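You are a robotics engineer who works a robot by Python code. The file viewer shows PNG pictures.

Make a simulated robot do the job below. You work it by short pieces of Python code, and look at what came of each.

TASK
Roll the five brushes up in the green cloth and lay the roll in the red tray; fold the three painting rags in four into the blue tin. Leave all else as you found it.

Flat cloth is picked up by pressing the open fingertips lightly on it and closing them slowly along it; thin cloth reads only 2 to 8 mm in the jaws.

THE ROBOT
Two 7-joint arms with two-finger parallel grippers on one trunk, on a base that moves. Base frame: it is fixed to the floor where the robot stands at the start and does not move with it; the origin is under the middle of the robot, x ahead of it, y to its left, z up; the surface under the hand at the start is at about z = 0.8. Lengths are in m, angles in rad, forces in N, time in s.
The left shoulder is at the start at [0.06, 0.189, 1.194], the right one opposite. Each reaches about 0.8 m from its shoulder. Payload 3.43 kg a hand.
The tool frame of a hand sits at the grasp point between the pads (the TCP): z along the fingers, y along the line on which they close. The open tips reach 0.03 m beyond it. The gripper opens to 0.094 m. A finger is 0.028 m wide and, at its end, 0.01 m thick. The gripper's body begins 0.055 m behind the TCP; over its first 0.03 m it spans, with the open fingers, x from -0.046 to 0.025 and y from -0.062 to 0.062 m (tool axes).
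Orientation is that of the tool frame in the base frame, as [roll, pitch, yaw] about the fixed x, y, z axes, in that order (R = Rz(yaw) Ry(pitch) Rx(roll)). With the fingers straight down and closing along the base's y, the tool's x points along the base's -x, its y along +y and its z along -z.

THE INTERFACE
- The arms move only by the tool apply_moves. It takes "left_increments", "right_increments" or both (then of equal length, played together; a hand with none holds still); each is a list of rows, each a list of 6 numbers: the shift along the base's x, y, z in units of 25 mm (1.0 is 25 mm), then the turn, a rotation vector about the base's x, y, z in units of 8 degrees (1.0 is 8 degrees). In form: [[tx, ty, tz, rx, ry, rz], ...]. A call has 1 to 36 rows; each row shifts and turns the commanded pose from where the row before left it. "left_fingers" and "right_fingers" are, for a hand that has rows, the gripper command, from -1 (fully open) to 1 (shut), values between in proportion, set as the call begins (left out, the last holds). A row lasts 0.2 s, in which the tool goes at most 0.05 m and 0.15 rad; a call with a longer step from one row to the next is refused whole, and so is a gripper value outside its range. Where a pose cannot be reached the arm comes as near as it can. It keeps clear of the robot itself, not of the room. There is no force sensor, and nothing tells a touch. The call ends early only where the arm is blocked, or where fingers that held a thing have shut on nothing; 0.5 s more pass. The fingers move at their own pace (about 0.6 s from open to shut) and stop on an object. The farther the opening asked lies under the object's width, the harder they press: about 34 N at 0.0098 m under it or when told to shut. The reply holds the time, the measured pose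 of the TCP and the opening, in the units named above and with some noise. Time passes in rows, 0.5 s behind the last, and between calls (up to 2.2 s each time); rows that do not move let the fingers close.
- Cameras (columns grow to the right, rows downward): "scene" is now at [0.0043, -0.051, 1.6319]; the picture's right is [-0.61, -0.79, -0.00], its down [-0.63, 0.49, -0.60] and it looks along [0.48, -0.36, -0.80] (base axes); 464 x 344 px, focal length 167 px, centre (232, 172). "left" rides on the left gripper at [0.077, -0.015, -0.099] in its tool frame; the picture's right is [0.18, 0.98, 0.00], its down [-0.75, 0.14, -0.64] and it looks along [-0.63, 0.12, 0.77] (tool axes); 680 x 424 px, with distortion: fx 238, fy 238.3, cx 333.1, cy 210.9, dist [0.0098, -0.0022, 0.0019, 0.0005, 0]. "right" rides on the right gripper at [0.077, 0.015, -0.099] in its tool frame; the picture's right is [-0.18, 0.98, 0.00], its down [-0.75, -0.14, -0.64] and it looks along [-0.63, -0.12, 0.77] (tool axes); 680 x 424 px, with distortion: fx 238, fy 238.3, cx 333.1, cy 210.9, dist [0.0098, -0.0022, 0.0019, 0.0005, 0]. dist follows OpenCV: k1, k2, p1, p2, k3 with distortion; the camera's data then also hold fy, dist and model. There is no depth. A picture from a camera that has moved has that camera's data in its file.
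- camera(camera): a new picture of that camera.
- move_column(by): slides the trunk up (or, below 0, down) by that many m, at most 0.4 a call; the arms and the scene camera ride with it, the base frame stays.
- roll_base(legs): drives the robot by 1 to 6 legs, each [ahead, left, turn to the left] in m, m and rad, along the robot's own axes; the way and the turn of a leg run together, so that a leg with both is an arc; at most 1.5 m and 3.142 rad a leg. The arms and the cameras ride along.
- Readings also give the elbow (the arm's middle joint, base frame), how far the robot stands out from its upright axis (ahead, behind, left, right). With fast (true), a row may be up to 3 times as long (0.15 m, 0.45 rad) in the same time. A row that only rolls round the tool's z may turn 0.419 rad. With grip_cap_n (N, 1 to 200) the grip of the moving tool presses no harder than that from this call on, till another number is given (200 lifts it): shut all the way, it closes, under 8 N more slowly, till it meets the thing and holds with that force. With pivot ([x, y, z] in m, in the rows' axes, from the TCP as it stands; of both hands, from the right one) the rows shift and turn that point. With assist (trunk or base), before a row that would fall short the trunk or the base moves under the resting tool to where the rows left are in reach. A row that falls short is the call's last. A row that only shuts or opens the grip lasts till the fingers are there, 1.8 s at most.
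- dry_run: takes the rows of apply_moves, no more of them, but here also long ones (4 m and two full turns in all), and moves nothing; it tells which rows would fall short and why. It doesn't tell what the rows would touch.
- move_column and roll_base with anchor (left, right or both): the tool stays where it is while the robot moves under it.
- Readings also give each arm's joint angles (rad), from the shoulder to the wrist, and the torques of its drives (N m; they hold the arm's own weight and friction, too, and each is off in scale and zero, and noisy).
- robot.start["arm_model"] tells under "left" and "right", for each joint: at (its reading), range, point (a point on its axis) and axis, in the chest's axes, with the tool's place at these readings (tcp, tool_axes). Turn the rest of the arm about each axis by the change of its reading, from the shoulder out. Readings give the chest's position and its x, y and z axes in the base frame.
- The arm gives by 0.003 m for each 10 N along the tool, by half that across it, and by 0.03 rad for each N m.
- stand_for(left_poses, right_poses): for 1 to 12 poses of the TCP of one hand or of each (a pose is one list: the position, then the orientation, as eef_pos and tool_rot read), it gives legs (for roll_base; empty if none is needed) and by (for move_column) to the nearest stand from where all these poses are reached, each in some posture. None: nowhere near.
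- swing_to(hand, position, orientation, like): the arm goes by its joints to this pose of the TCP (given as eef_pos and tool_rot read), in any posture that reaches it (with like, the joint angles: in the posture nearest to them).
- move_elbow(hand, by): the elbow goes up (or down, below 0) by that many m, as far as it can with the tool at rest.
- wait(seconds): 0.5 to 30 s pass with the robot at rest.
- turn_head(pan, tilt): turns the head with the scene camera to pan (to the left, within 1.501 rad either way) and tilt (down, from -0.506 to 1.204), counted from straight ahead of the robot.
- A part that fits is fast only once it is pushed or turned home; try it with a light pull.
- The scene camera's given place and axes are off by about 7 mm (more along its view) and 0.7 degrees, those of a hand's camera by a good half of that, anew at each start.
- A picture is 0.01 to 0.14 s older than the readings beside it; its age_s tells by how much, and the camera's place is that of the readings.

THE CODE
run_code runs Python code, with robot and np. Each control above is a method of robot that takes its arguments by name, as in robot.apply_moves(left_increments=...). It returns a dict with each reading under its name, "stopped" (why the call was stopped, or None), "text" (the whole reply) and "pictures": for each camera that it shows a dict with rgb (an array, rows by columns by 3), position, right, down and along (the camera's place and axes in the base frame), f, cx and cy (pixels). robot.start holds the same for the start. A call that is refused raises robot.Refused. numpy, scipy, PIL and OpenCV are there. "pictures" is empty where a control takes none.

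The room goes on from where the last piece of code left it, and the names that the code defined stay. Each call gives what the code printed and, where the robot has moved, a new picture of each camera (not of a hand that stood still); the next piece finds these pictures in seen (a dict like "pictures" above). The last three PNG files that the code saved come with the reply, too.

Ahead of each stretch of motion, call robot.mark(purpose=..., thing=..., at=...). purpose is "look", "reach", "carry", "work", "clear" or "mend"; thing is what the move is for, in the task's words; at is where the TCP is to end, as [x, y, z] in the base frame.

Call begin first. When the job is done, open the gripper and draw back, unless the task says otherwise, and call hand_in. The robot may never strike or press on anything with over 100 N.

Request:
begin()

```text
The code runs in /workdir/runs/start0.
t: 0.0
left_eef_pos: [0.4052, -0.077, 0.9479]
left_tool_rot: [3.136, -0.007, -3.134]
left_finger_gap: 0.094
left_joint angles: [-0.654, 0.724, 0.318, 1.525, 0.002, 0.579, 0.66]
left_joint torques: [1.25, -11.15, -7.54, -2.85, 0.01, -0.18, -0.18]
left_elbow: [0.2661, 0.031, 1.363]
right_eef_pos: [0.1746, -0.5305, 1.06]
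right_tool_rot: [-3.136, 0.0, -3.14]
right_finger_gap: 0.094
right_joint angles: [1.246, 0.328, 0.234, 1.927, -0.003, 0.646, -1.244]
right_joint torques: [-0.56, -9.97, -8.0, -3.89, -0.01, 0.01, 0.04]
right_elbow: [0.113, -0.3449, 1.46]
trunk travel left (down, up): [-0.766, 0.224]
robot x, y, heading: [-0.001, -0.0011, 0.007]
stands out: [0.46, 0.23, 0.28, 0.59]
chest position: [0.0009, -0.0024, 1.1935]
chest axes: [[1.0, 0.0, -0.0009], [0.0, 1.0, 0.0018], [0.0009, -0.0018, 1.0]]
head pan, tilt: [-0.653, 0.925]
at 0 s; pictures: scene, right, left
```

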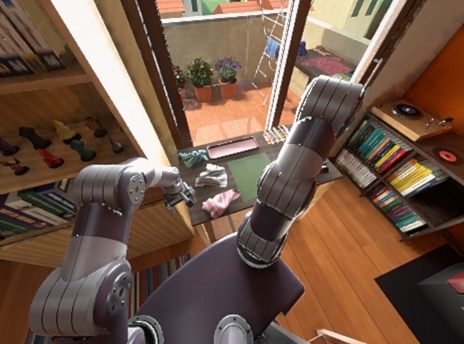

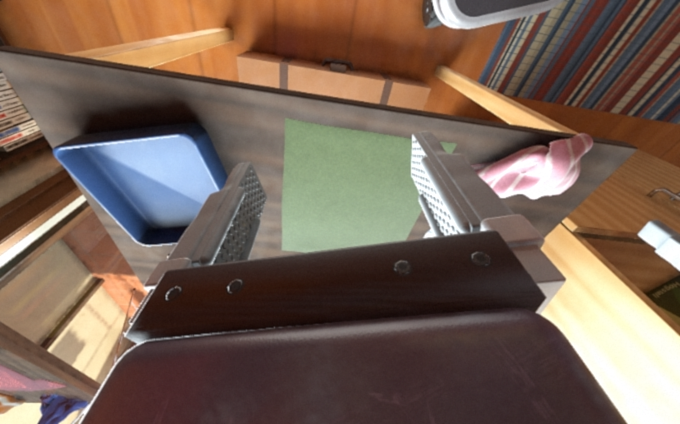

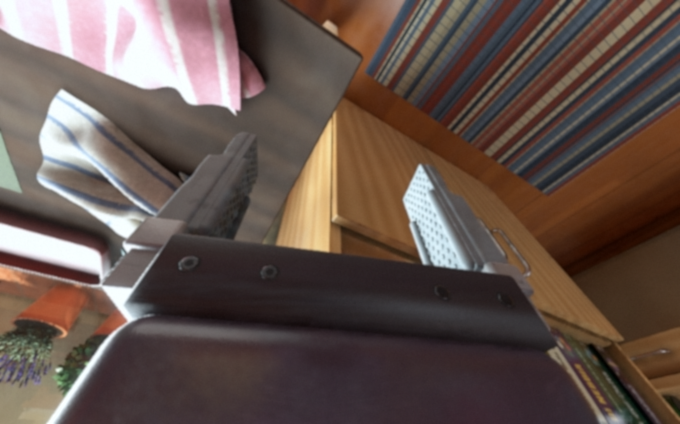

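```python
import cv2, json
from PIL import Image
print(robot.start.keys())
for k,v in robot.start.items():
    if k not in ('pictures','text'): print(k, v)
for c,p in robot.start['pictures'].items():
    print(c, {k:(v if k!='rgb' else v.shape) for k,v in p.items()})
im=robot.start['pictures']['scene']['rgb']
Image.fromarray(im[100:250,150:370]).resize((1320,900),Image.LANCZOS).save('a.png')
print([m for m in dir(robot) if not m.startswith('_')])
```

```text
dict_keys(['stopped', 'text', 't', 'left_eef_pos', 'left_tool_rot', 'left_finger_gap', 'left_joint angles', 'left_joint torques', 'left_elbow', 'right_eef_pos', 'right_tool_rot', 'right_finger_gap', 'right_joint angles', 'right_joint torques', 'right_elbow', 'trunk travel left (down, up)', 'robot x, y, heading', 'stands out', 'chest position', 'chest axes', 'head pan, tilt', 'pictures', 'arm_model'])
stopped None
t 0.0
left_eef_pos [0.4052, -0.077, 0.9479]
left_tool_rot [3.136, -0.007, -3.134]
left_finger_gap 0.094
left_joint angles [-0.654, 0.724, 0.318, 1.525, 0.002, 0.579, 0.66]
left_joint torques [1.25, -11.15, -7.54, -2.85, 0.01, -0.18, -0.18]
left_elbow [0.2661, 0.031, 1.363]
right_eef_pos [0.1746, -0.5305, 1.06]
right_tool_rot [-3.136, 0.0, -3.14]
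right_finger_gap 0.094
right_joint angles [1.246, 0.328, 0.234, 1.927, -0.003, 0.646, -1.244]
right_joint torques [-0.56, -9.97, -8.0, -3.89, -0.01, 0.01, 0.04]
right_elbow [0.113, -0.3449, 1.46]
trunk travel left (down, up) [-0.766, 0.224]
robot x, y, heading [-0.001, -0.0011, 0.007]
stands out [0.46, 0.23, 0.28, 0.59]
chest position [0.0009, -0.0024, 1.1935]
chest axes [[1.0, 0.0, -0.0009], [0.0, 1.0, 0.0018], [0.0009, -0.0018, 1.0]]
head pan, tilt [-0.653, 0.925]
arm_model {'left': {'at': [-0.65415, 0.72484, 0.31835, 1.52629, 0.00157, 0.57962, 0.65904], 'range': [[-2.25147, 2.25147], [-0.31416, 2.70526], [-0.45379, 1.65806], [0.03491, 2.56563], [-2.86234, 2.86234], [-2.00713, 0.95993], [-3.00197, 3.00197]], 'point': [[0.059, 0.1908, -0.0999], [0.0589, 0.191, 0.0001], [0.1423, 0.1271, 0.1192], [0.265, 0.0331, 0.1694], [0.3253, -0.0132, 0.1155], [0.4045, -0.0741, -0.0389], [0.4041, -0.0739, -0.1089]], 'axis': [[-0.0009, 0.0018, 1.0], [0.6085, 0.7935, -0.0009], [0.6085, 0.7935, -0.0009], [0.6085, 0.7935, -0.0009], [-0.4304, 0.331, 0.8398], [0.6075, 0.7943, -0.0017], [0.0056, -0.0021, 1.0]], 'slides': [False, False, False, False, False, False, False], 'tcp': [0.4034, -0.0737, -0.2439], 'tool_axes': [[-1.0, -0.0061, 0.0056], [-0.0061, 1.0, 0.0021], [-0.0056, 0.0021, -1.0]]}, 'right': {'at': [1.24669, 0.3276, 0.23387, 1.92737, -0.00367, 0.64577, -1.24529], 'range': [[-2.25147, 2.25147], [-0.31416, 2.70526], [-0.45379, 1.65806], [0.03491, 2.56563], [-2.86234, 2.86234], [-2.00713, 0.95993], [-3.00197, 3.00197]], 'point': [[0.059, -0.1869, -0.0992], [0.0589, -0.1867, 0.0008], [0.075, -0.2348, 0.1512], [0.1112, -0.3426, 0.2674], [0.1367, -0.4186, 0.2198], [0.1725, -0.5248, 0.0739], [0.1725, -0.5254, 0.0039]], 'axis': [[0.0009, -0.0018, -1.0], [0.9479, 0.3185, 0.0003], [0.9479,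 0.3185, 0.0003], [0.9479, 0.3185, 0.0003], [0.1942, -0.5772, -0.7932], [0.947, 0.3212, -0.0019], [0.0011, -0.0091, -1.0]], 'slides': [False, False, False, False, False, False, False], 'tcp': [0.1727, -0.5266, -0.1311], 'tool_axes': [[-1.0, -0.0015, -0.0011], [-0.0015, 1.0, -0.0091], [0.0011, -0.0091, -1.0]]}}
scene {'position': array([ 0.0043, -0.051 ,  1.6319]), 'right': array([-0.6079, -0.794 , -0.0009]), 'down': array([-0.6347,  0.4866, -0.6003]), 'along': array([ 0.4771, -0.3644, -0.7998]), 'f': 167.4, 'cx': 232.0, 'cy': 172.0, 'age_s': 0.099, 'rgb': (344, 464, 3)}
right {'position': array([ 0.0975, -0.5157,  1.159 ]), 'right': array([ 0.1829,  0.9832, -0.0031]), 'down': array([ 0.7541, -0.1383,  0.6421]), 'along': array([ 0.6308, -0.1197, -0.7666]), 'f': 238.0, 'cx': 333.1, 'cy': 210.9, 'fy': 238.3, 'dist': array([ 0.0098, -0.0022,  0.0019,  0.0005,  0.    ]), 'model': 'radial', 'age_s': 0.096, 'rgb': (424, 680, 3)}
left {'position': array([ 0.3293, -0.0931,  1.0478]), 'right': array([-0.19  ,  0.9817,  0.0091]), 'down': array([0.7573, 0.1406, 0.6378]), 'along': array([ 0.6249,  0.1281, -0.7702]), 'f': 238.0, 'cx': 333.1, 'cy': 210.9, 'fy': 238.3, 'dist': array([ 0.0098, -0.0022,  0.0019,  0.0005,  0.    ]), 'model': 'radial', 'age_s': 0.093, 'rgb': (424, 680, 3)}
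['Refused', 'start']
at 0 s; pictures: a.png
```

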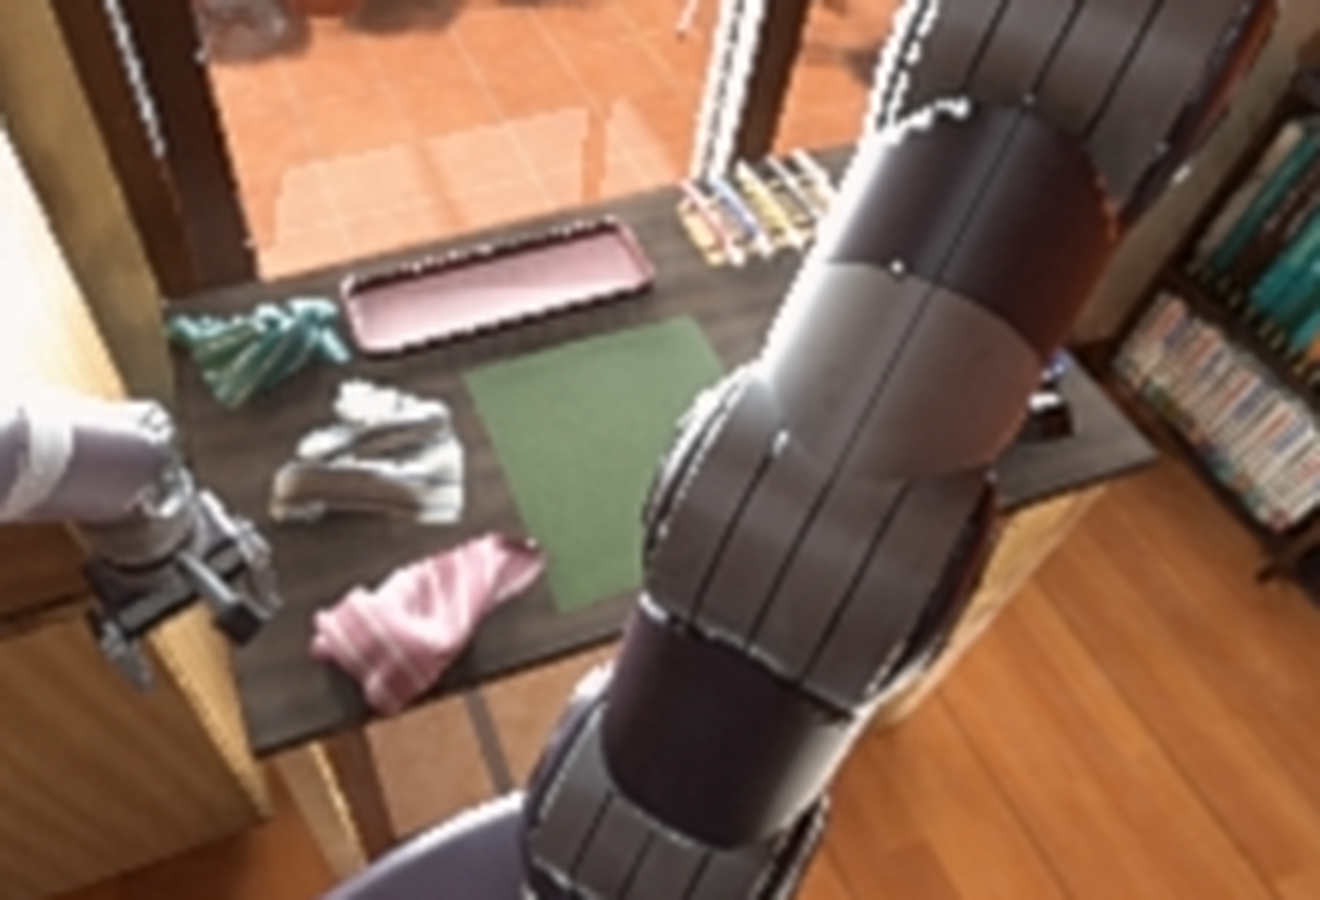

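```python
from scipy.spatial.transform import Rotation as Rot
def proj(p, P):
    P=np.asarray(P,float); d=P-p['position']
    x=d@p['right']; y=d@p['down']; z=d@p['along']
    zz=np.where(z>1e-4,z,np.nan)
    x=x/zz; y=y/zz
    if 'dist' in p:
        k1,k2,p1,p2,k3=p['dist']; r2=x*x+y*y
        f=1+k1*r2+k2*r2**2+k3*r2**3
        x,y=x*f+2*p1*x*y+p2*(r2+2*x*x), y*f+p1*(r2+2*y*y)+2*p2*x*y
        x=np.where(r2<5,x,np.nan)
    return np.stack([p['cx']+p['f']*x, p['cy']+p.get('fy',p['f'])*y],-1)
def ray(p,uv):
    u,v=uv
    if 'dist' in p:
        K=np.array([[p['f'],0,p['cx']],[0,p['fy'],p['cy']],[0,0,1]])
        x,y=cv2.undistortPoints(np.array([[[u,v]]],float),K,np.array(p['dist'],float))[0,0]
    else:
        x=(u-p['cx'])/p['f']; y=(v-p['cy'])/p['f']
    d=x*p['right']+y*p['down']+p['along']
    return d/np.linalg.norm(d)
def onz(p,uv,z=0.8):
    d=ray(p,uv); t=(z-p['position'][2])/d[2]
    return p['position']+t*d
def tri(obs):
    A=np.zeros((3,3)); b=np.zeros(3)
    for p,uv in obs:
        d=ray(p,uv); M=np.eye(3)-np.outer(d,d); A+=M; b+=M@p['position']
    X=np.linalg.solve(A,b)
    return X,[np.round(proj(p,X)-uv,1) for p,uv in obs]
def ortho(p,x0,x1,y0,y1,z=0.8,res=0.001,step=0.1):
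    # picture: up = +x, left=+y
    xs=np.arange(x1,x0,-res); ys=np.arange(y1,y0,-res)
    X,Y=np.meshgrid(xs,ys,indexing='ij')
    uv=np.nan_to_num(proj(p,np.stack([X,Y,np.full_like(X,z)],-1)),nan=-100).astype(np.float32)
    im=cv2.remap(p['rgb'],uv[...,0],uv[...,1],cv2.INTER_CUBIC)
    for x in np.arange(np.ceil(x0/step)*step,x1,step):
        r=int((x1-x)/res); cv2.line(im,(0,r),(15,r),(255,255,0),1); cv2.putText(im,'%.2f'%x,(16,r+4),0,0.4,(255,255,0),1)
        for y in np.arange(np.ceil(y0/step)*step,y1,step):
            cv2.drawMarker(im,(int((y1-y)/res),r),(255,255,0),0,5,1)
    for y in np.arange(np.ceil(y0/step)*step,y1,step):
        c=int((y1-y)/res); cv2.line(im,(c,0),(c,15),(255,255,0),1); cv2.putText(im,'%.2f'%y,(c-15,28),0,0.4,(255,255,0),1)
    return im
S=robot.start['pictures']
for c in S:
    Image.fromarray(ortho(S[c],-0.2,0.9,-1.2,0.1,res=0.0013)).save(c+'_o.png')
```

```text
at 0 s; pictures: scene_o.png, right_o.png, left_o.png
```

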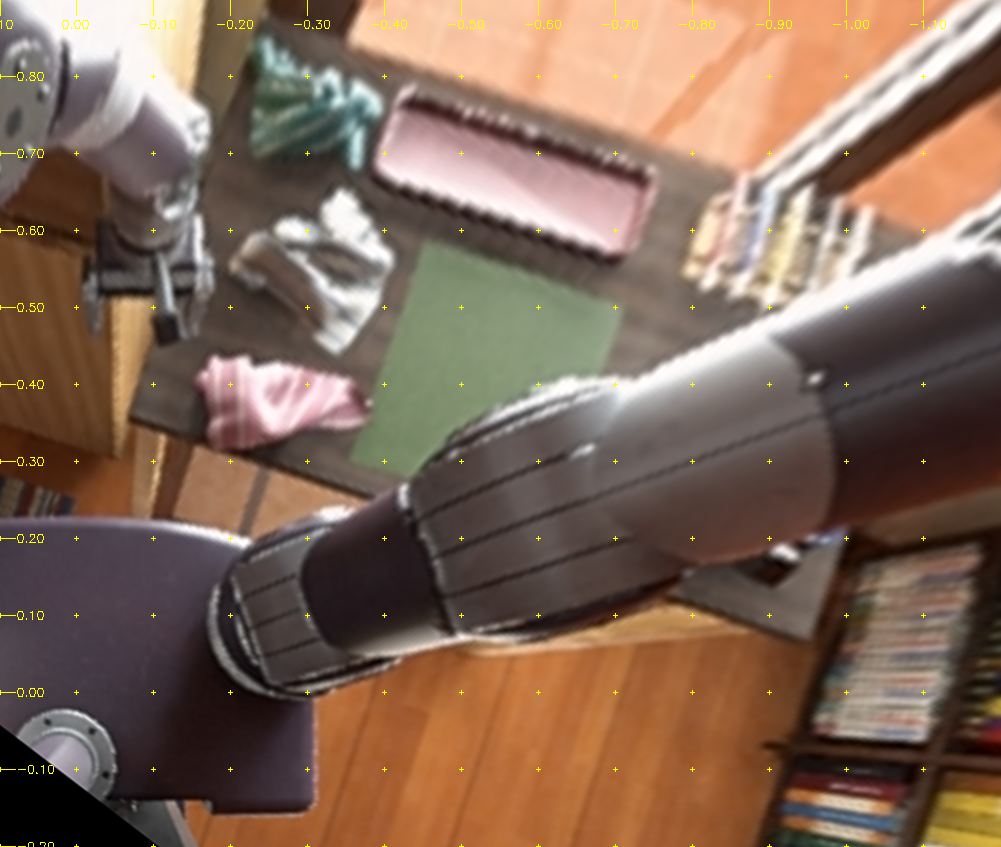

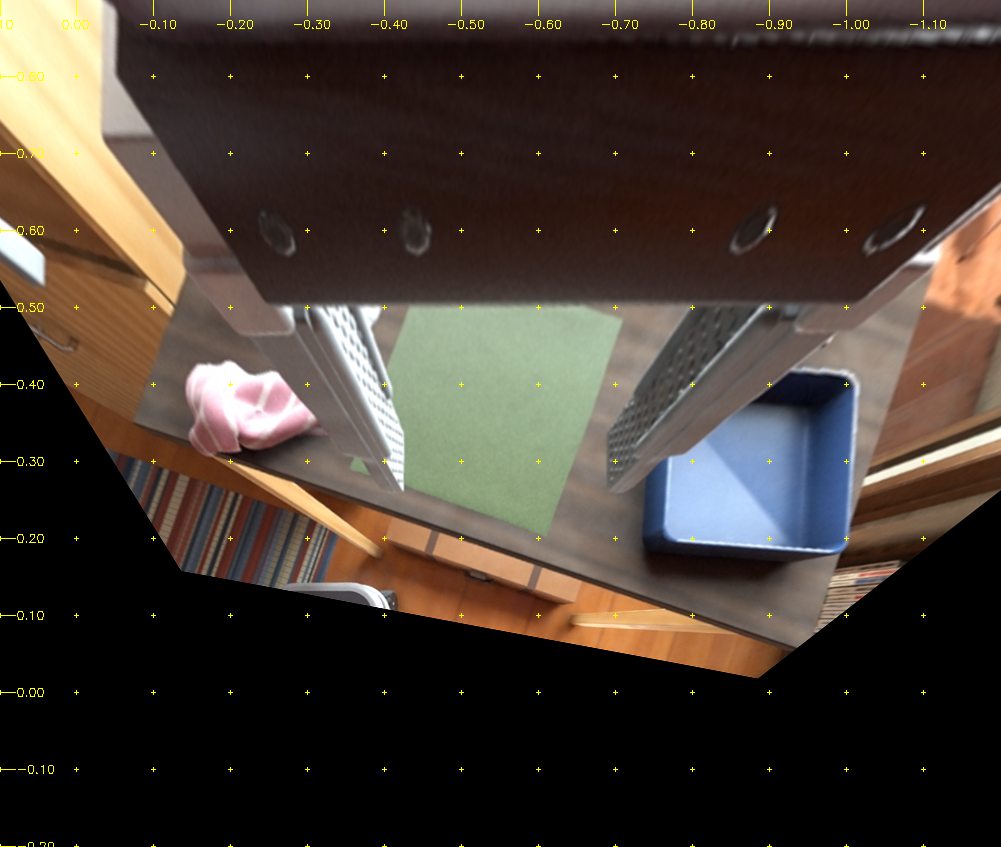

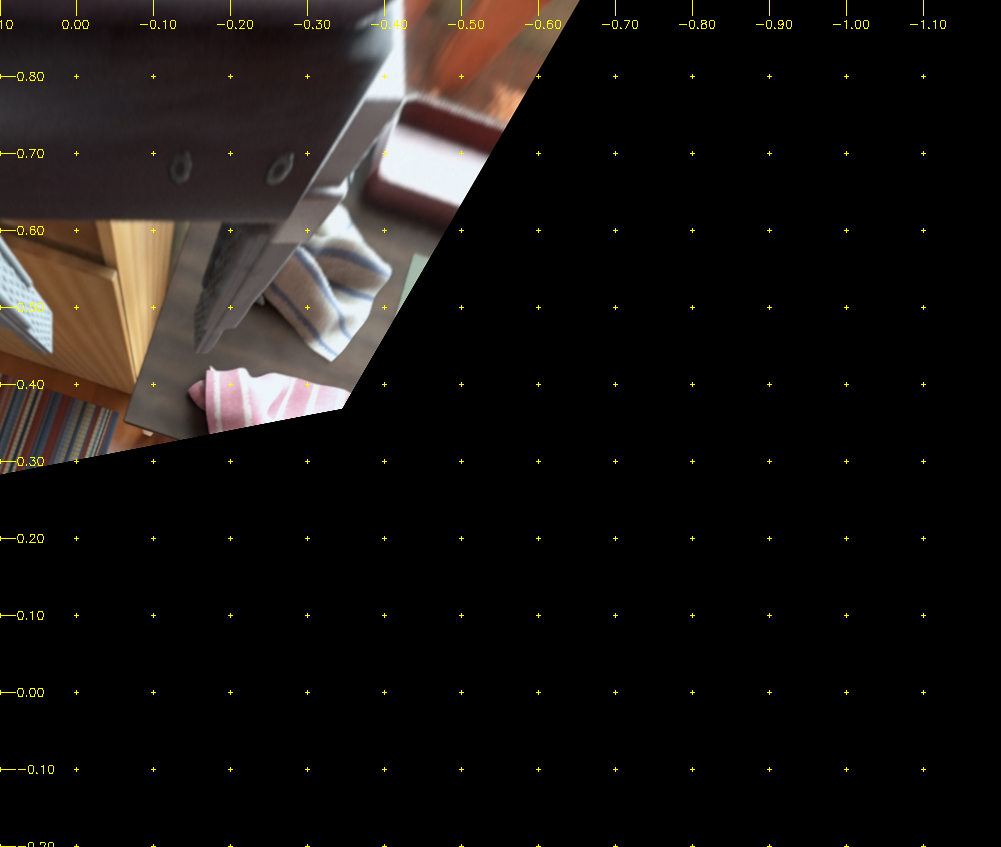

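```python
Image.fromarray(ortho(S['scene'],-1.3,1.0,-1.8,0.7,z=0,res=0.0028,step=0.2)).save('a.png')
Image.fromarray(S['scene']['rgb']).resize((1392,1032),Image.LANCZOS).save('b.png')
Image.fromarray(ortho(S['right'],-0.5,1.0,-1.5,0.7,z=0,res=0.0025,step=0.2)).save('c.png')
```

```text
at 0 s; pictures: a.png, b.png, c.png
```

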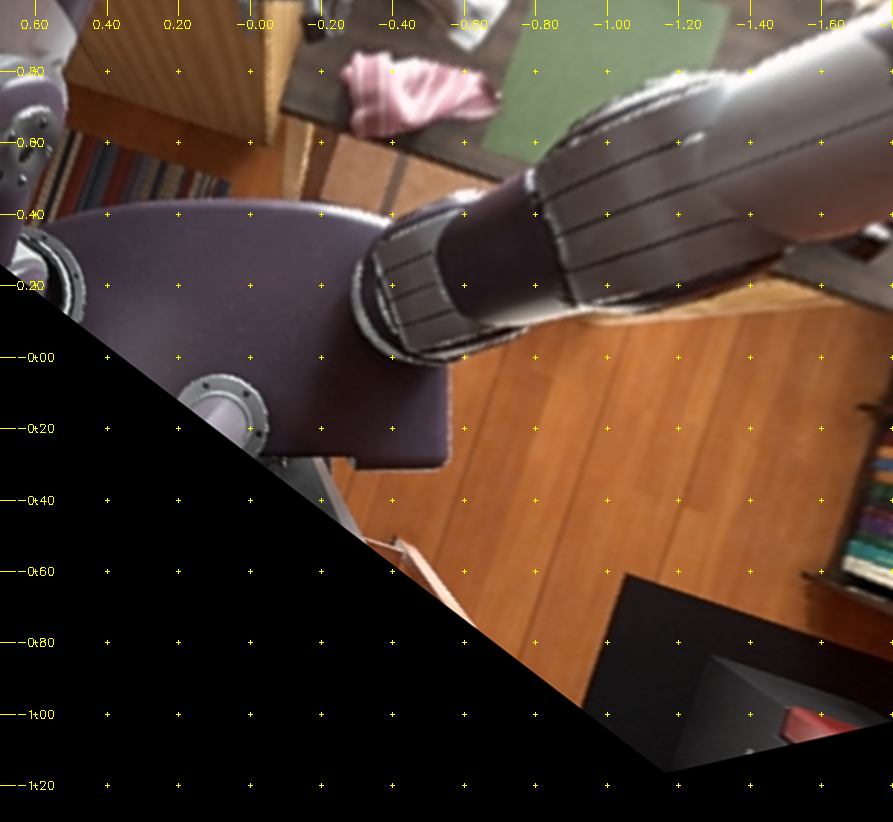

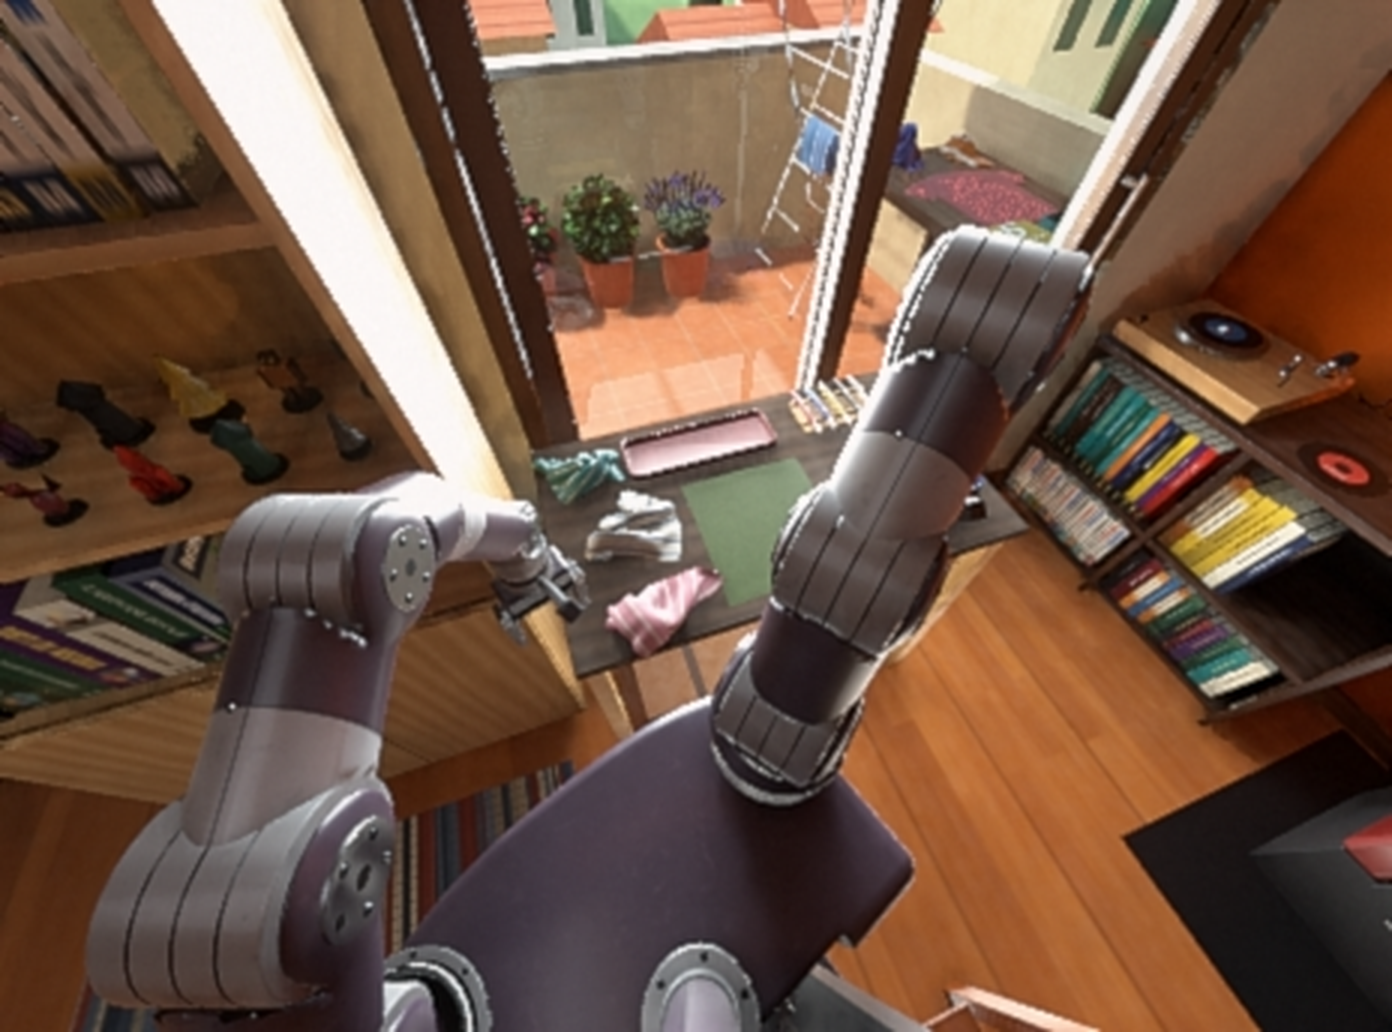

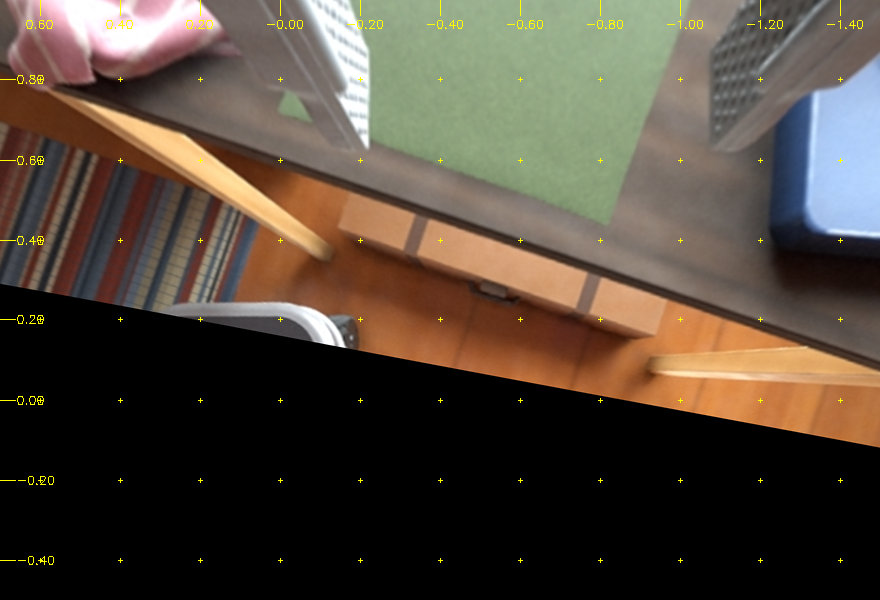

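```python
robot.mark(purpose="look", thing="floor beside the table", at=[0.1746,-0.5305,1.06])
r=robot.turn_head(pan=-1.5,tilt=1.15)
print(r['text'])
p=robot.camera(camera='scene')['pictures']['scene']
Image.fromarray(p['rgb']).resize((1392,1032),Image.LANCZOS).save('b.png')
Image.fromarray(ortho(p,-1.3,1.0,-1.8,0.7,z=0,res=0.0028,step=0.2)).save('a.png')
P1=p
```

```text
t: 1.6
left_eef_pos: [0.4052, -0.0771, 0.9479]
left_tool_rot: [3.135, -0.009, -3.134]
left_finger_gap: 0.094
left_joint angles: [-0.654, 0.726, 0.318, 1.525, 0.002, 0.581, 0.66]
left_joint torques: [1.2, -11.11, -7.59, -2.89, -0.01, -0.17, -0.17]
left_elbow: [0.2659, 0.0299, 1.362]
right_eef_pos: [0.1745, -0.5306, 1.0598]
right_tool_rot: [-3.136, -0.002, -3.14]
right_finger_gap: 0.094
right_joint angles: [1.246, 0.328, 0.234, 1.927, -0.005, 0.648, -1.244]
right_joint torques: [-0.26, -10.04, -8.14, -3.96, 0.03, 0.02, 0.05]
right_elbow: [0.113, -0.3449, 1.46]
trunk travel left (down, up): [-0.766, 0.224]
robot x, y, heading: [-0.001, -0.0011, 0.007]
stands out: [0.46, 0.23, 0.28, 0.59]
chest position: [0.0009, -0.0024, 1.1935]
chest axes: [[1.0, 0.0, -0.0009], [0.0, 1.0, 0.0018], [0.0009, -0.0018, 1.0]]
head pan, tilt: [-1.497, 1.15]
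at 2 s; pictures: scene, b.png, a.png
```

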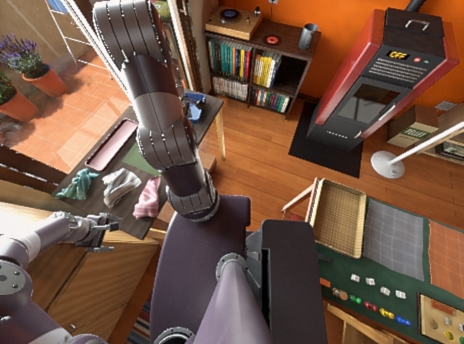

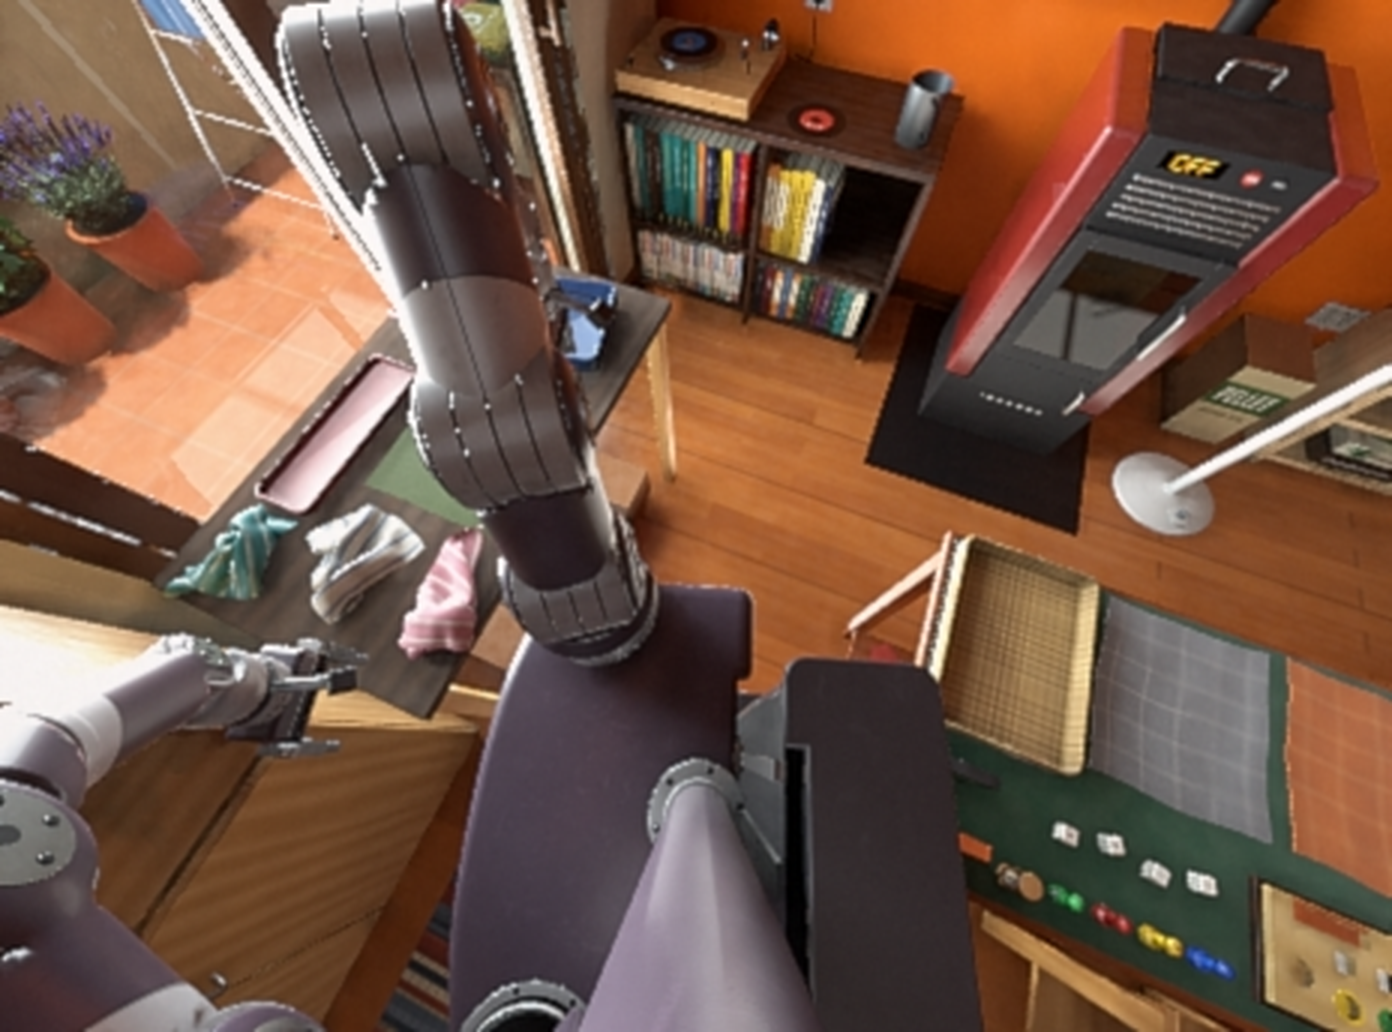

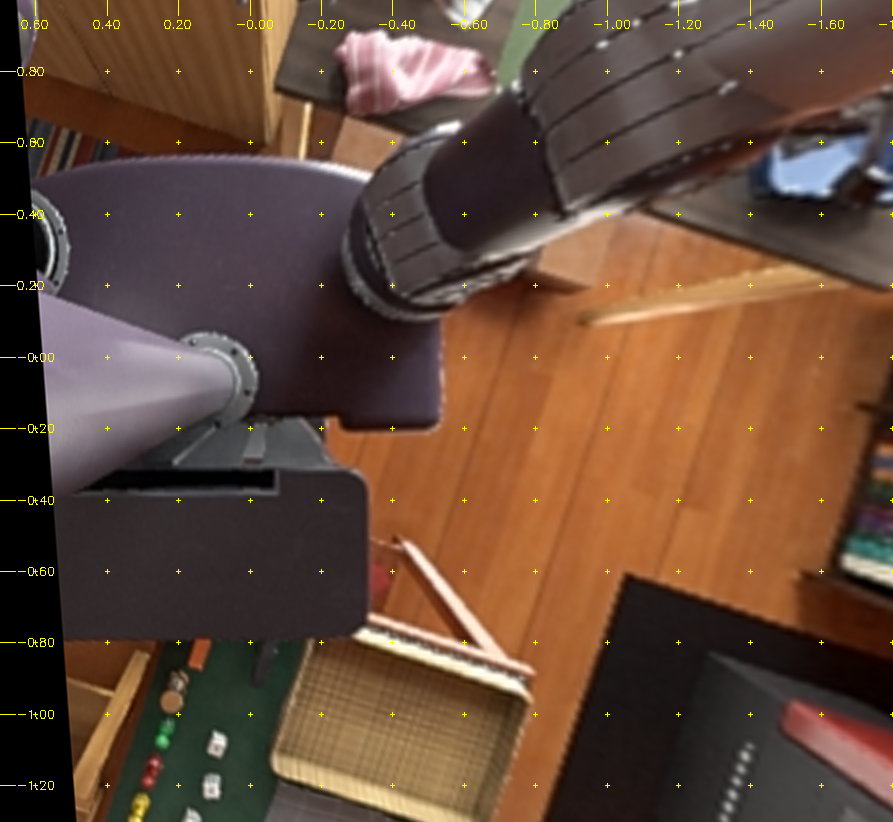

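```python
TH=np.arctan2(-0.323,0.946)
RT=Rot.from_euler('z',TH).as_matrix()   # table frame (u away, v left, z) -> base
def B(p): return RT@np.asarray(p,float)
def T(p): return RT.T@np.asarray(p,float)
def camT(p):
    q=dict(p)
    for k in ('position','right','down','along'): q[k]=RT.T@np.asarray(p[k],float)
    return q
def leg_to(r,u,v,h=0.0):
    x,y,a=r['robot x, y, heading']
    g=B([u,v,0]); d=Rot.from_euler('z',-a).apply(g-np.array([x,y,0]))[:2]; w=TH+h-a
    if abs(w)>1e-3:
        V=np.array([[np.sin(w),-(1-np.cos(w))],[1-np.cos(w),np.sin(w)]])/w
        d=np.linalg.solve(V,d)
    return [float(d[0]),float(d[1]),float(w)]
lg=leg_to(r,0.10,-0.41); print(lg)
robot.mark(purpose="reach", thing="brushes (stand at the table)", at=[float(a) for a in B([0.275,-0.94,1.06])])
r=robot.roll_base(legs=[lg],anchor='left')
print(r['text'])
r=robot.turn_head(pan=0.0,tilt=1.0)
print(T([*r['robot x, y, heading'][:2],0]), r['robot x, y, heading'][2]-TH)
```

```text
[0.030986363372212507, -0.421684187369216, -0.3360266044182506]
t: 10.5
left_eef_pos: [0.4074, -0.0895, 0.9489]
left_tool_rot: [3.14, -0.007, 3.121]
left_finger_gap: 0.094
left_joint angles: [0.85, 0.55, 0.436, 1.742, -0.01, 0.419, -0.503]
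left_joint torques: [0.78, -9.03, -6.67, -1.99, -0.08, -0.27, -0.14]
left_elbow: [0.2841, -0.1558, 1.3881]
right_eef_pos: [-0.0673, -0.9792, 1.0603]
right_tool_rot: [-3.136, -0.002, 2.784]
right_finger_gap: 0.094
right_joint angles: [1.248, 0.332, 0.234, 1.923, -0.003, 0.649, -1.246]
right_joint torques: [-0.19, -10.15, -8.41, -3.86, -0.02, -0.02, 0.1]
right_elbow: [-0.0609, -0.786, 1.4591]
trunk travel left (down, up): [-0.766, 0.224]
robot x, y, heading: [-0.0487, -0.4186, -0.354]
stands out: [0.36, 0.23, 0.54, 0.59]
chest position: [-0.0442, -0.4225, 1.1935]
chest axes: [[0.9364, -0.3509, -0.0006], [0.3509, 0.9364, 0.0001], [0.0005, -0.0003, 1.0]]
head pan, tilt: [-1.497, 1.15]
[ 0.08913896 -0.41178658  0.        ] -0.02497339558174938
at 13 s; pictures: scene, right, left
```

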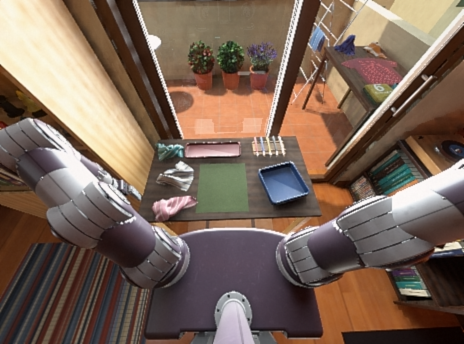

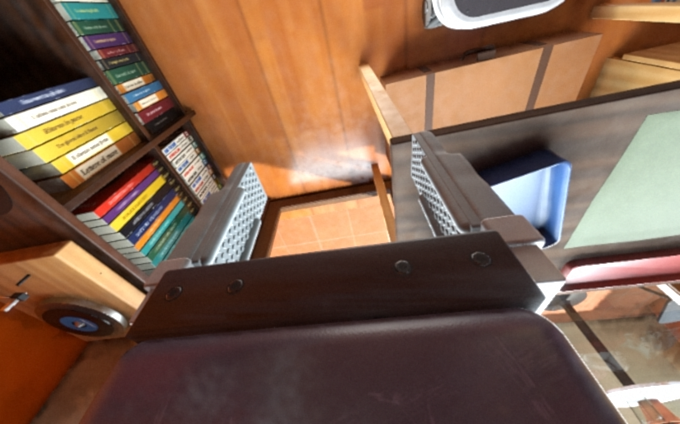

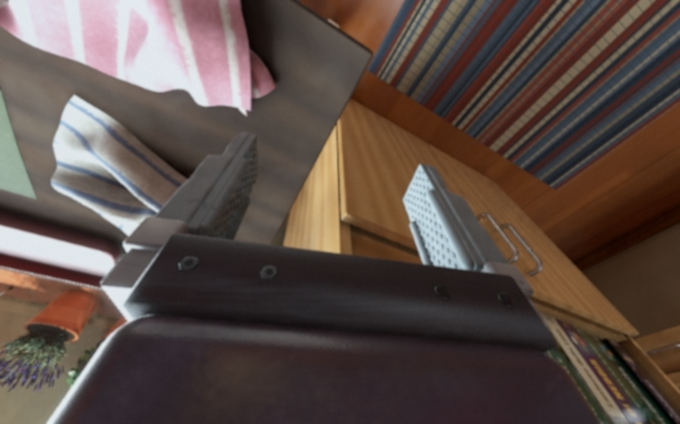

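```python
def snap(c,n=1):
    ps=[robot.camera(camera=c)['pictures'][c] for _ in range(n)]
    p=dict(ps[-1]); p['rgb']=np.mean([q['rgb'] for q in ps],0).astype(np.uint8)
    for k in ('position','right','down','along'): p[k]=np.mean([q[k] for q in ps],0)
    return camT(p)
def save(im,name,scale=1):
    im=Image.fromarray(im)
    if scale!=1: im=im.resize((int(im.width*scale),int(im.height*scale)),Image.LANCZOS)
    im.save(name)
sc=snap('scene',4); SC0=sc
print(sc['position'])
save(ortho(sc,0.3,1.0,-0.95,0.12,res=0.0008),'a.png')
save(sc['rgb'][125:230,130:330],'b.png',7)
rr=snap('right',2); RR0=rr
save(ortho(rr,0.3,1.0,-0.95,0.12,res=0.001),'c.png')
```

```text
[ 0.10895454 -0.41442528  1.6262    ]
at 13 s; pictures: a.png, b.png, c.png
```

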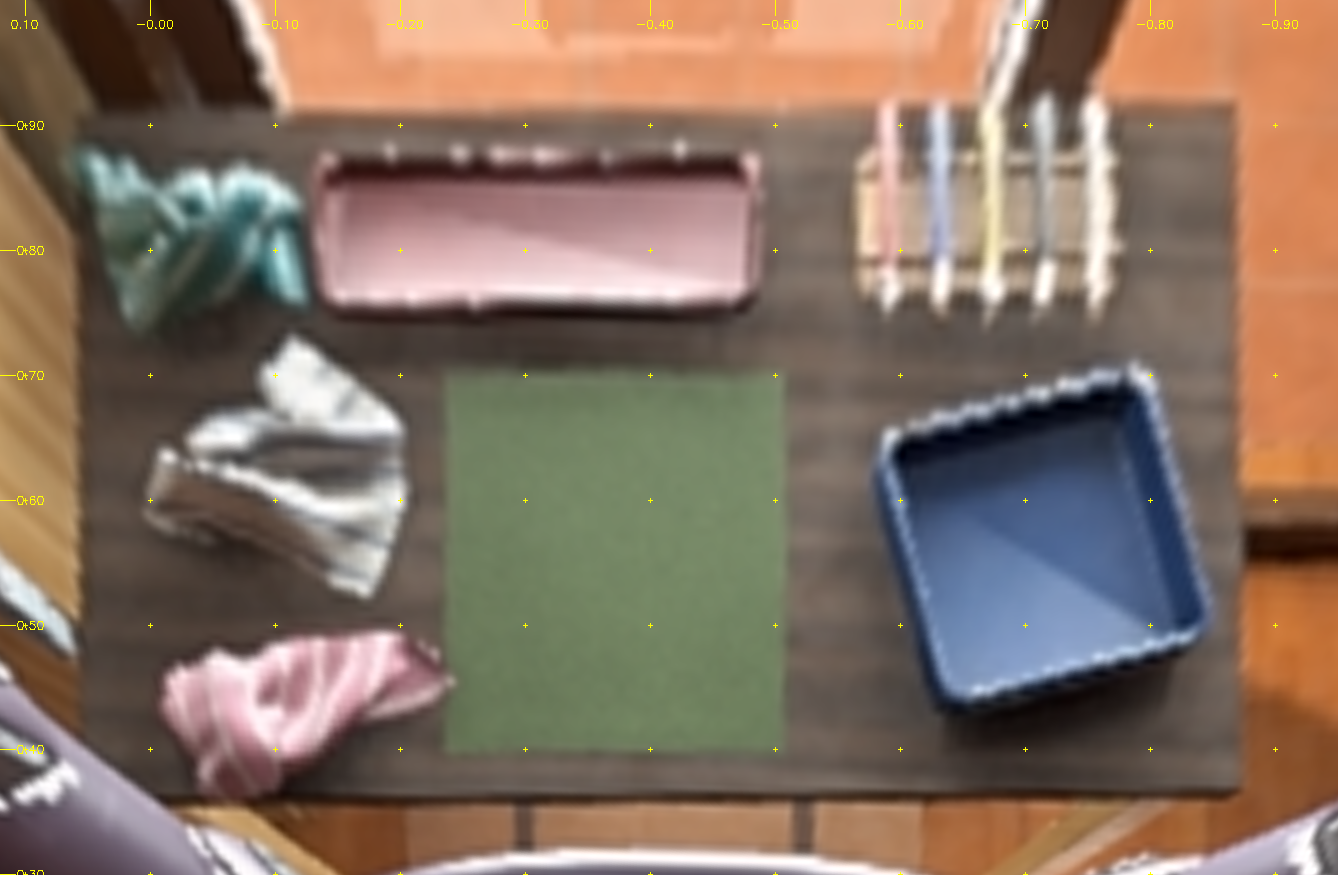

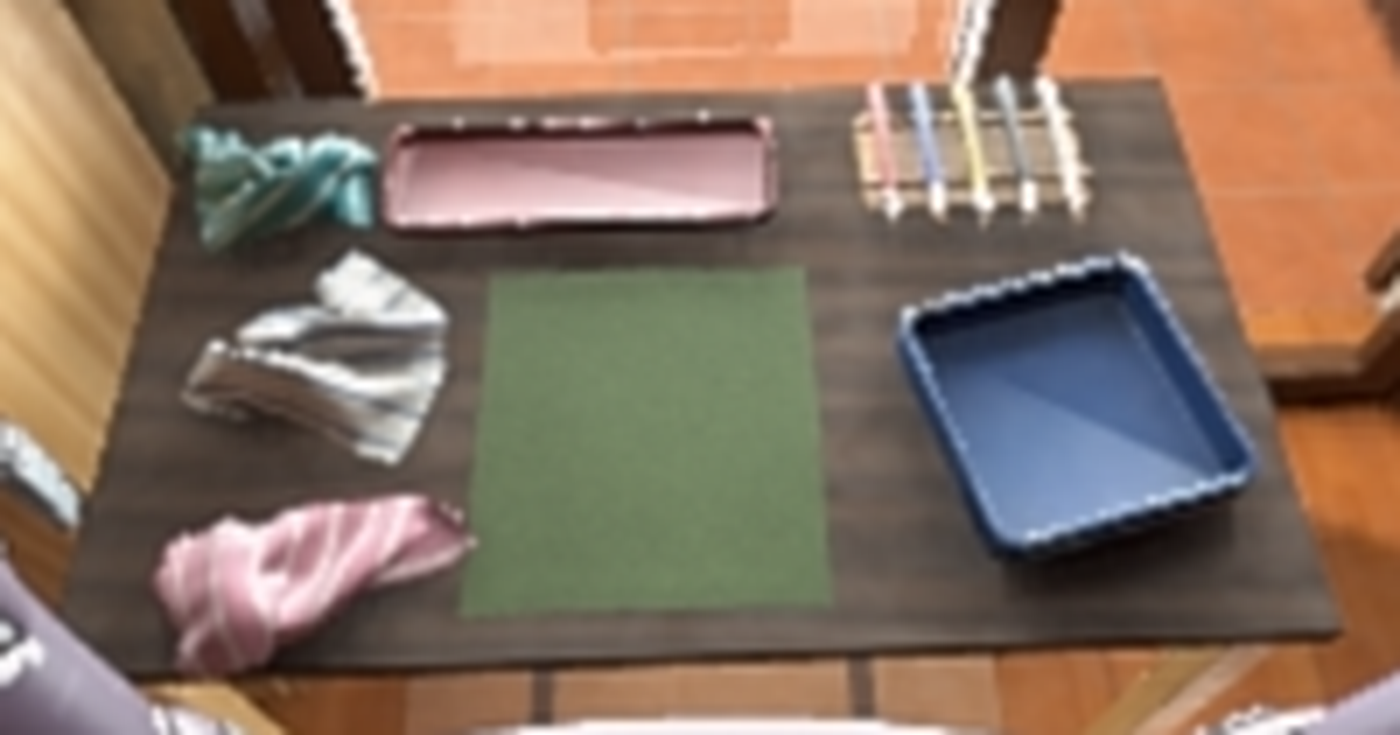

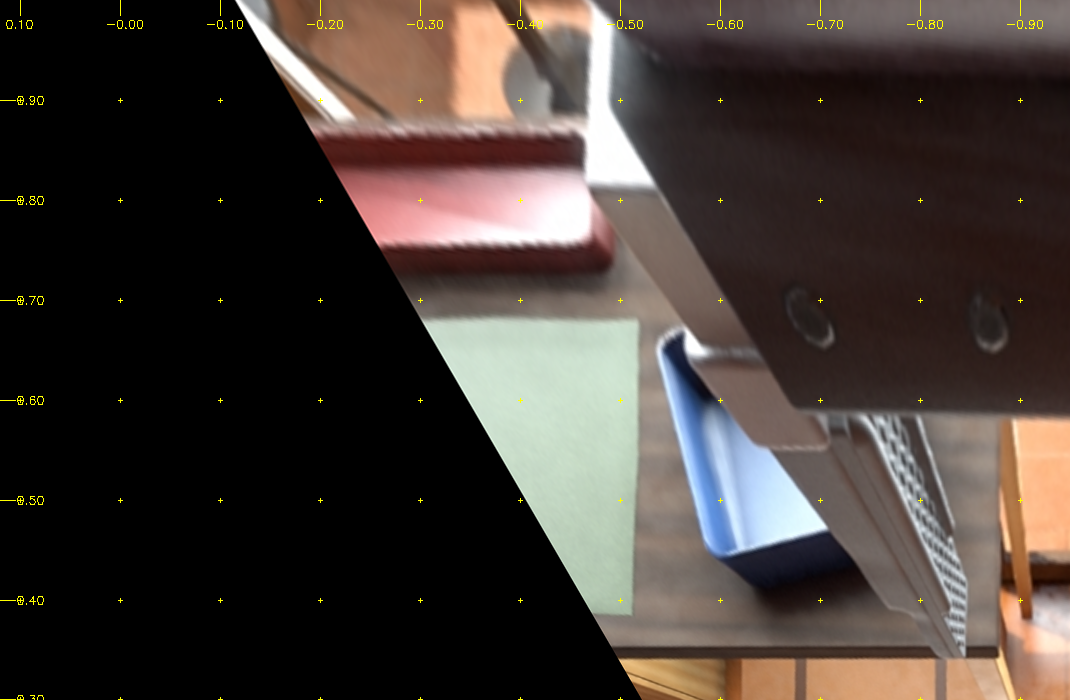

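```python
R0p=camT(S['right'])
save(R0p['rgb'][0:130,200:600],'a.png',3)
save(RR0['rgb'][0:150,340:680],'b.png',3.5)
print(R0p['position'],RR0['position'])
```

```text
[ 0.25890385 -0.45653207  1.159     ] [ 0.17599495 -0.93139467  1.1595    ]
at 13 s; pictures: a.png, b.png
```

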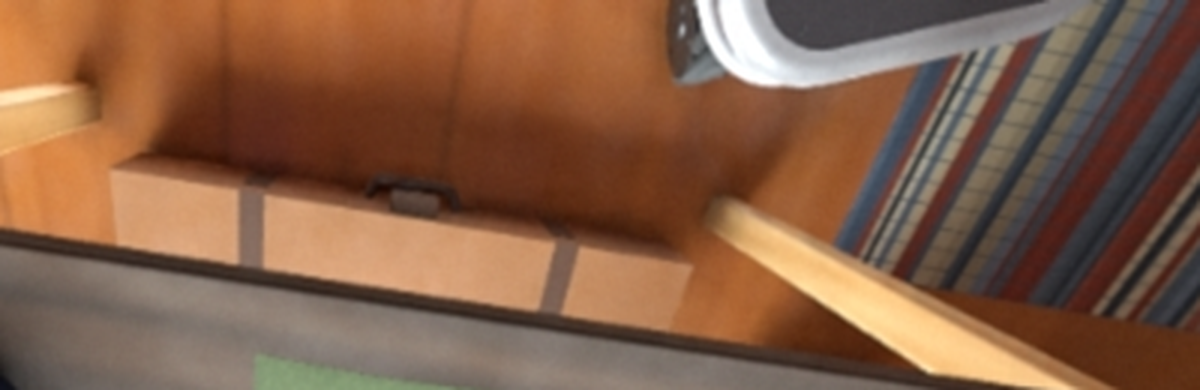

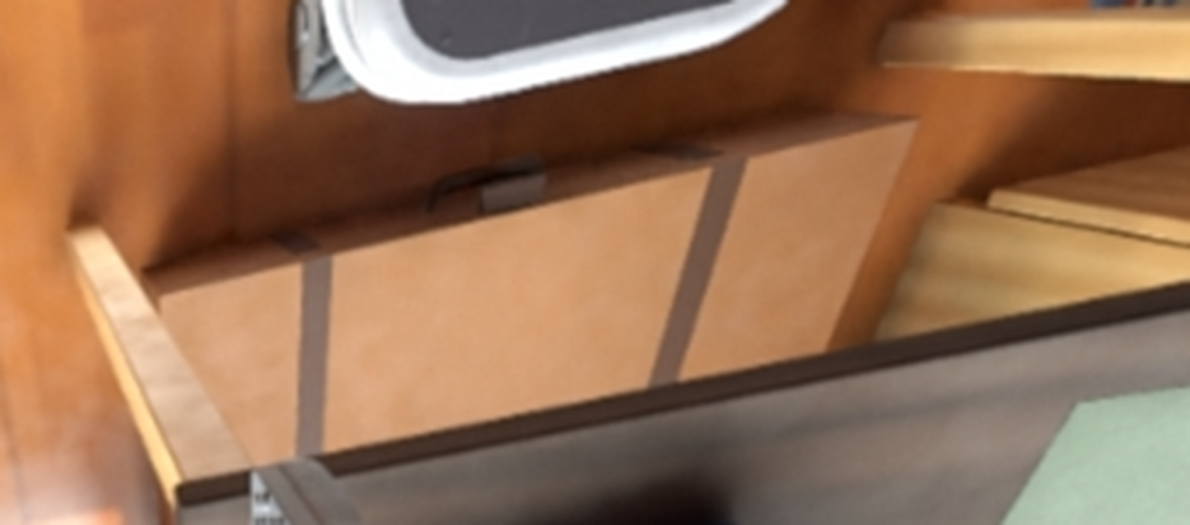

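```python
a=lambda x,y:(200+x/3,y/3); b=lambda x,y:(340+x/3.5,y/3.5)
print(tri([(R0p,a(111,170)),(RR0,b(160,295))]))
print(tri([(R0p,a(692,266)),(RR0,b(918,122))]))
print(tri([(R0p,a(378,180)),(RR0,b(440,185))]))
for z in (0.1,0.2,0.3): print(z,onz(RR0,b(430,104),z),onz(RR0,b(700,45),z))
# table height from green corners
print(tri([(R0p,(285,119)),(RR0,b(1078,403))]))
AM=robot.start['arm_model']
def fk(hand,q,pts=False):
    m=AM[hand]; R=np.eye(3); t=np.zeros(3); P=[];A=[]
    for i in range(7):
        p=np.array(m['point'][i]); ax=np.array(m['axis'][i]); ax=ax/np.linalg.norm(ax)
        P.append(R@p+t); A.append(R@ax)
        Ri=Rot.from_rotvec(ax*(q[i]-m['at'][i])).as_matrix()
        t=R@(p-Ri@p)+t; R=R@Ri
    pos=R@np.array(m['tcp'])+t; Rt=R@np.array(m['tool_axes']).T
    return (pos,Rt,np.array(P),np.array(A)) if pts else (pos,Rt)
def chest(r):
    return RT.T@np.array(r['chest position']), RT.T@np.array(r['chest axes']).T
def pose(r,h):
    return T(r[h+'_eef_pos']), RT.T@Rot.from_euler('xyz',r[h+'_tool_rot']).as_matrix()
cp,cR=chest(r)
for h in ('left','right'):
    p,R=fk(h,r[h+'_joint angles']); print(cp+cR@p, pose(r,h)[0])
```

```text
(array([ 0.42981152, -0.78310473,  0.14560131]), [array([ 0.1, -1.2]), array([-0.1,  1. ])])
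(array([ 0.43197848, -0.05045049,  0.14063267]), [array([ 0.2, -0.4]), array([-0.2,  0.4])])
(array([ 0.40416318, -0.46584315,  0.06903724]), [array([ 0.2, -0.9]), array([-0.2,  1. ])])
0.1 [ 0.32039226 -0.49807358  0.1       ] [ 0.32821058 -0.24940586  0.1       ]
0.2 [ 0.30676345 -0.53897222  0.2       ] [ 0.31384384 -0.31377479  0.2       ]
0.3 [ 0.29313463 -0.57987086  0.3       ] [ 0.29947709 -0.37814372  0.3       ]
(array([ 0.38835635, -0.51024277,  0.80034044]), [array([ 0.3, -1.5]), array([-0.5,  1.5])])
[0.41408533 0.04827527 0.94855679] [0.41443538 0.04671934 0.9486    ]
[ 0.25151169 -0.94599163  1.06146702] [ 0.25277354 -0.94829225  1.0603    ]
at 13 s; pictures: none, as the robot has not moved
```

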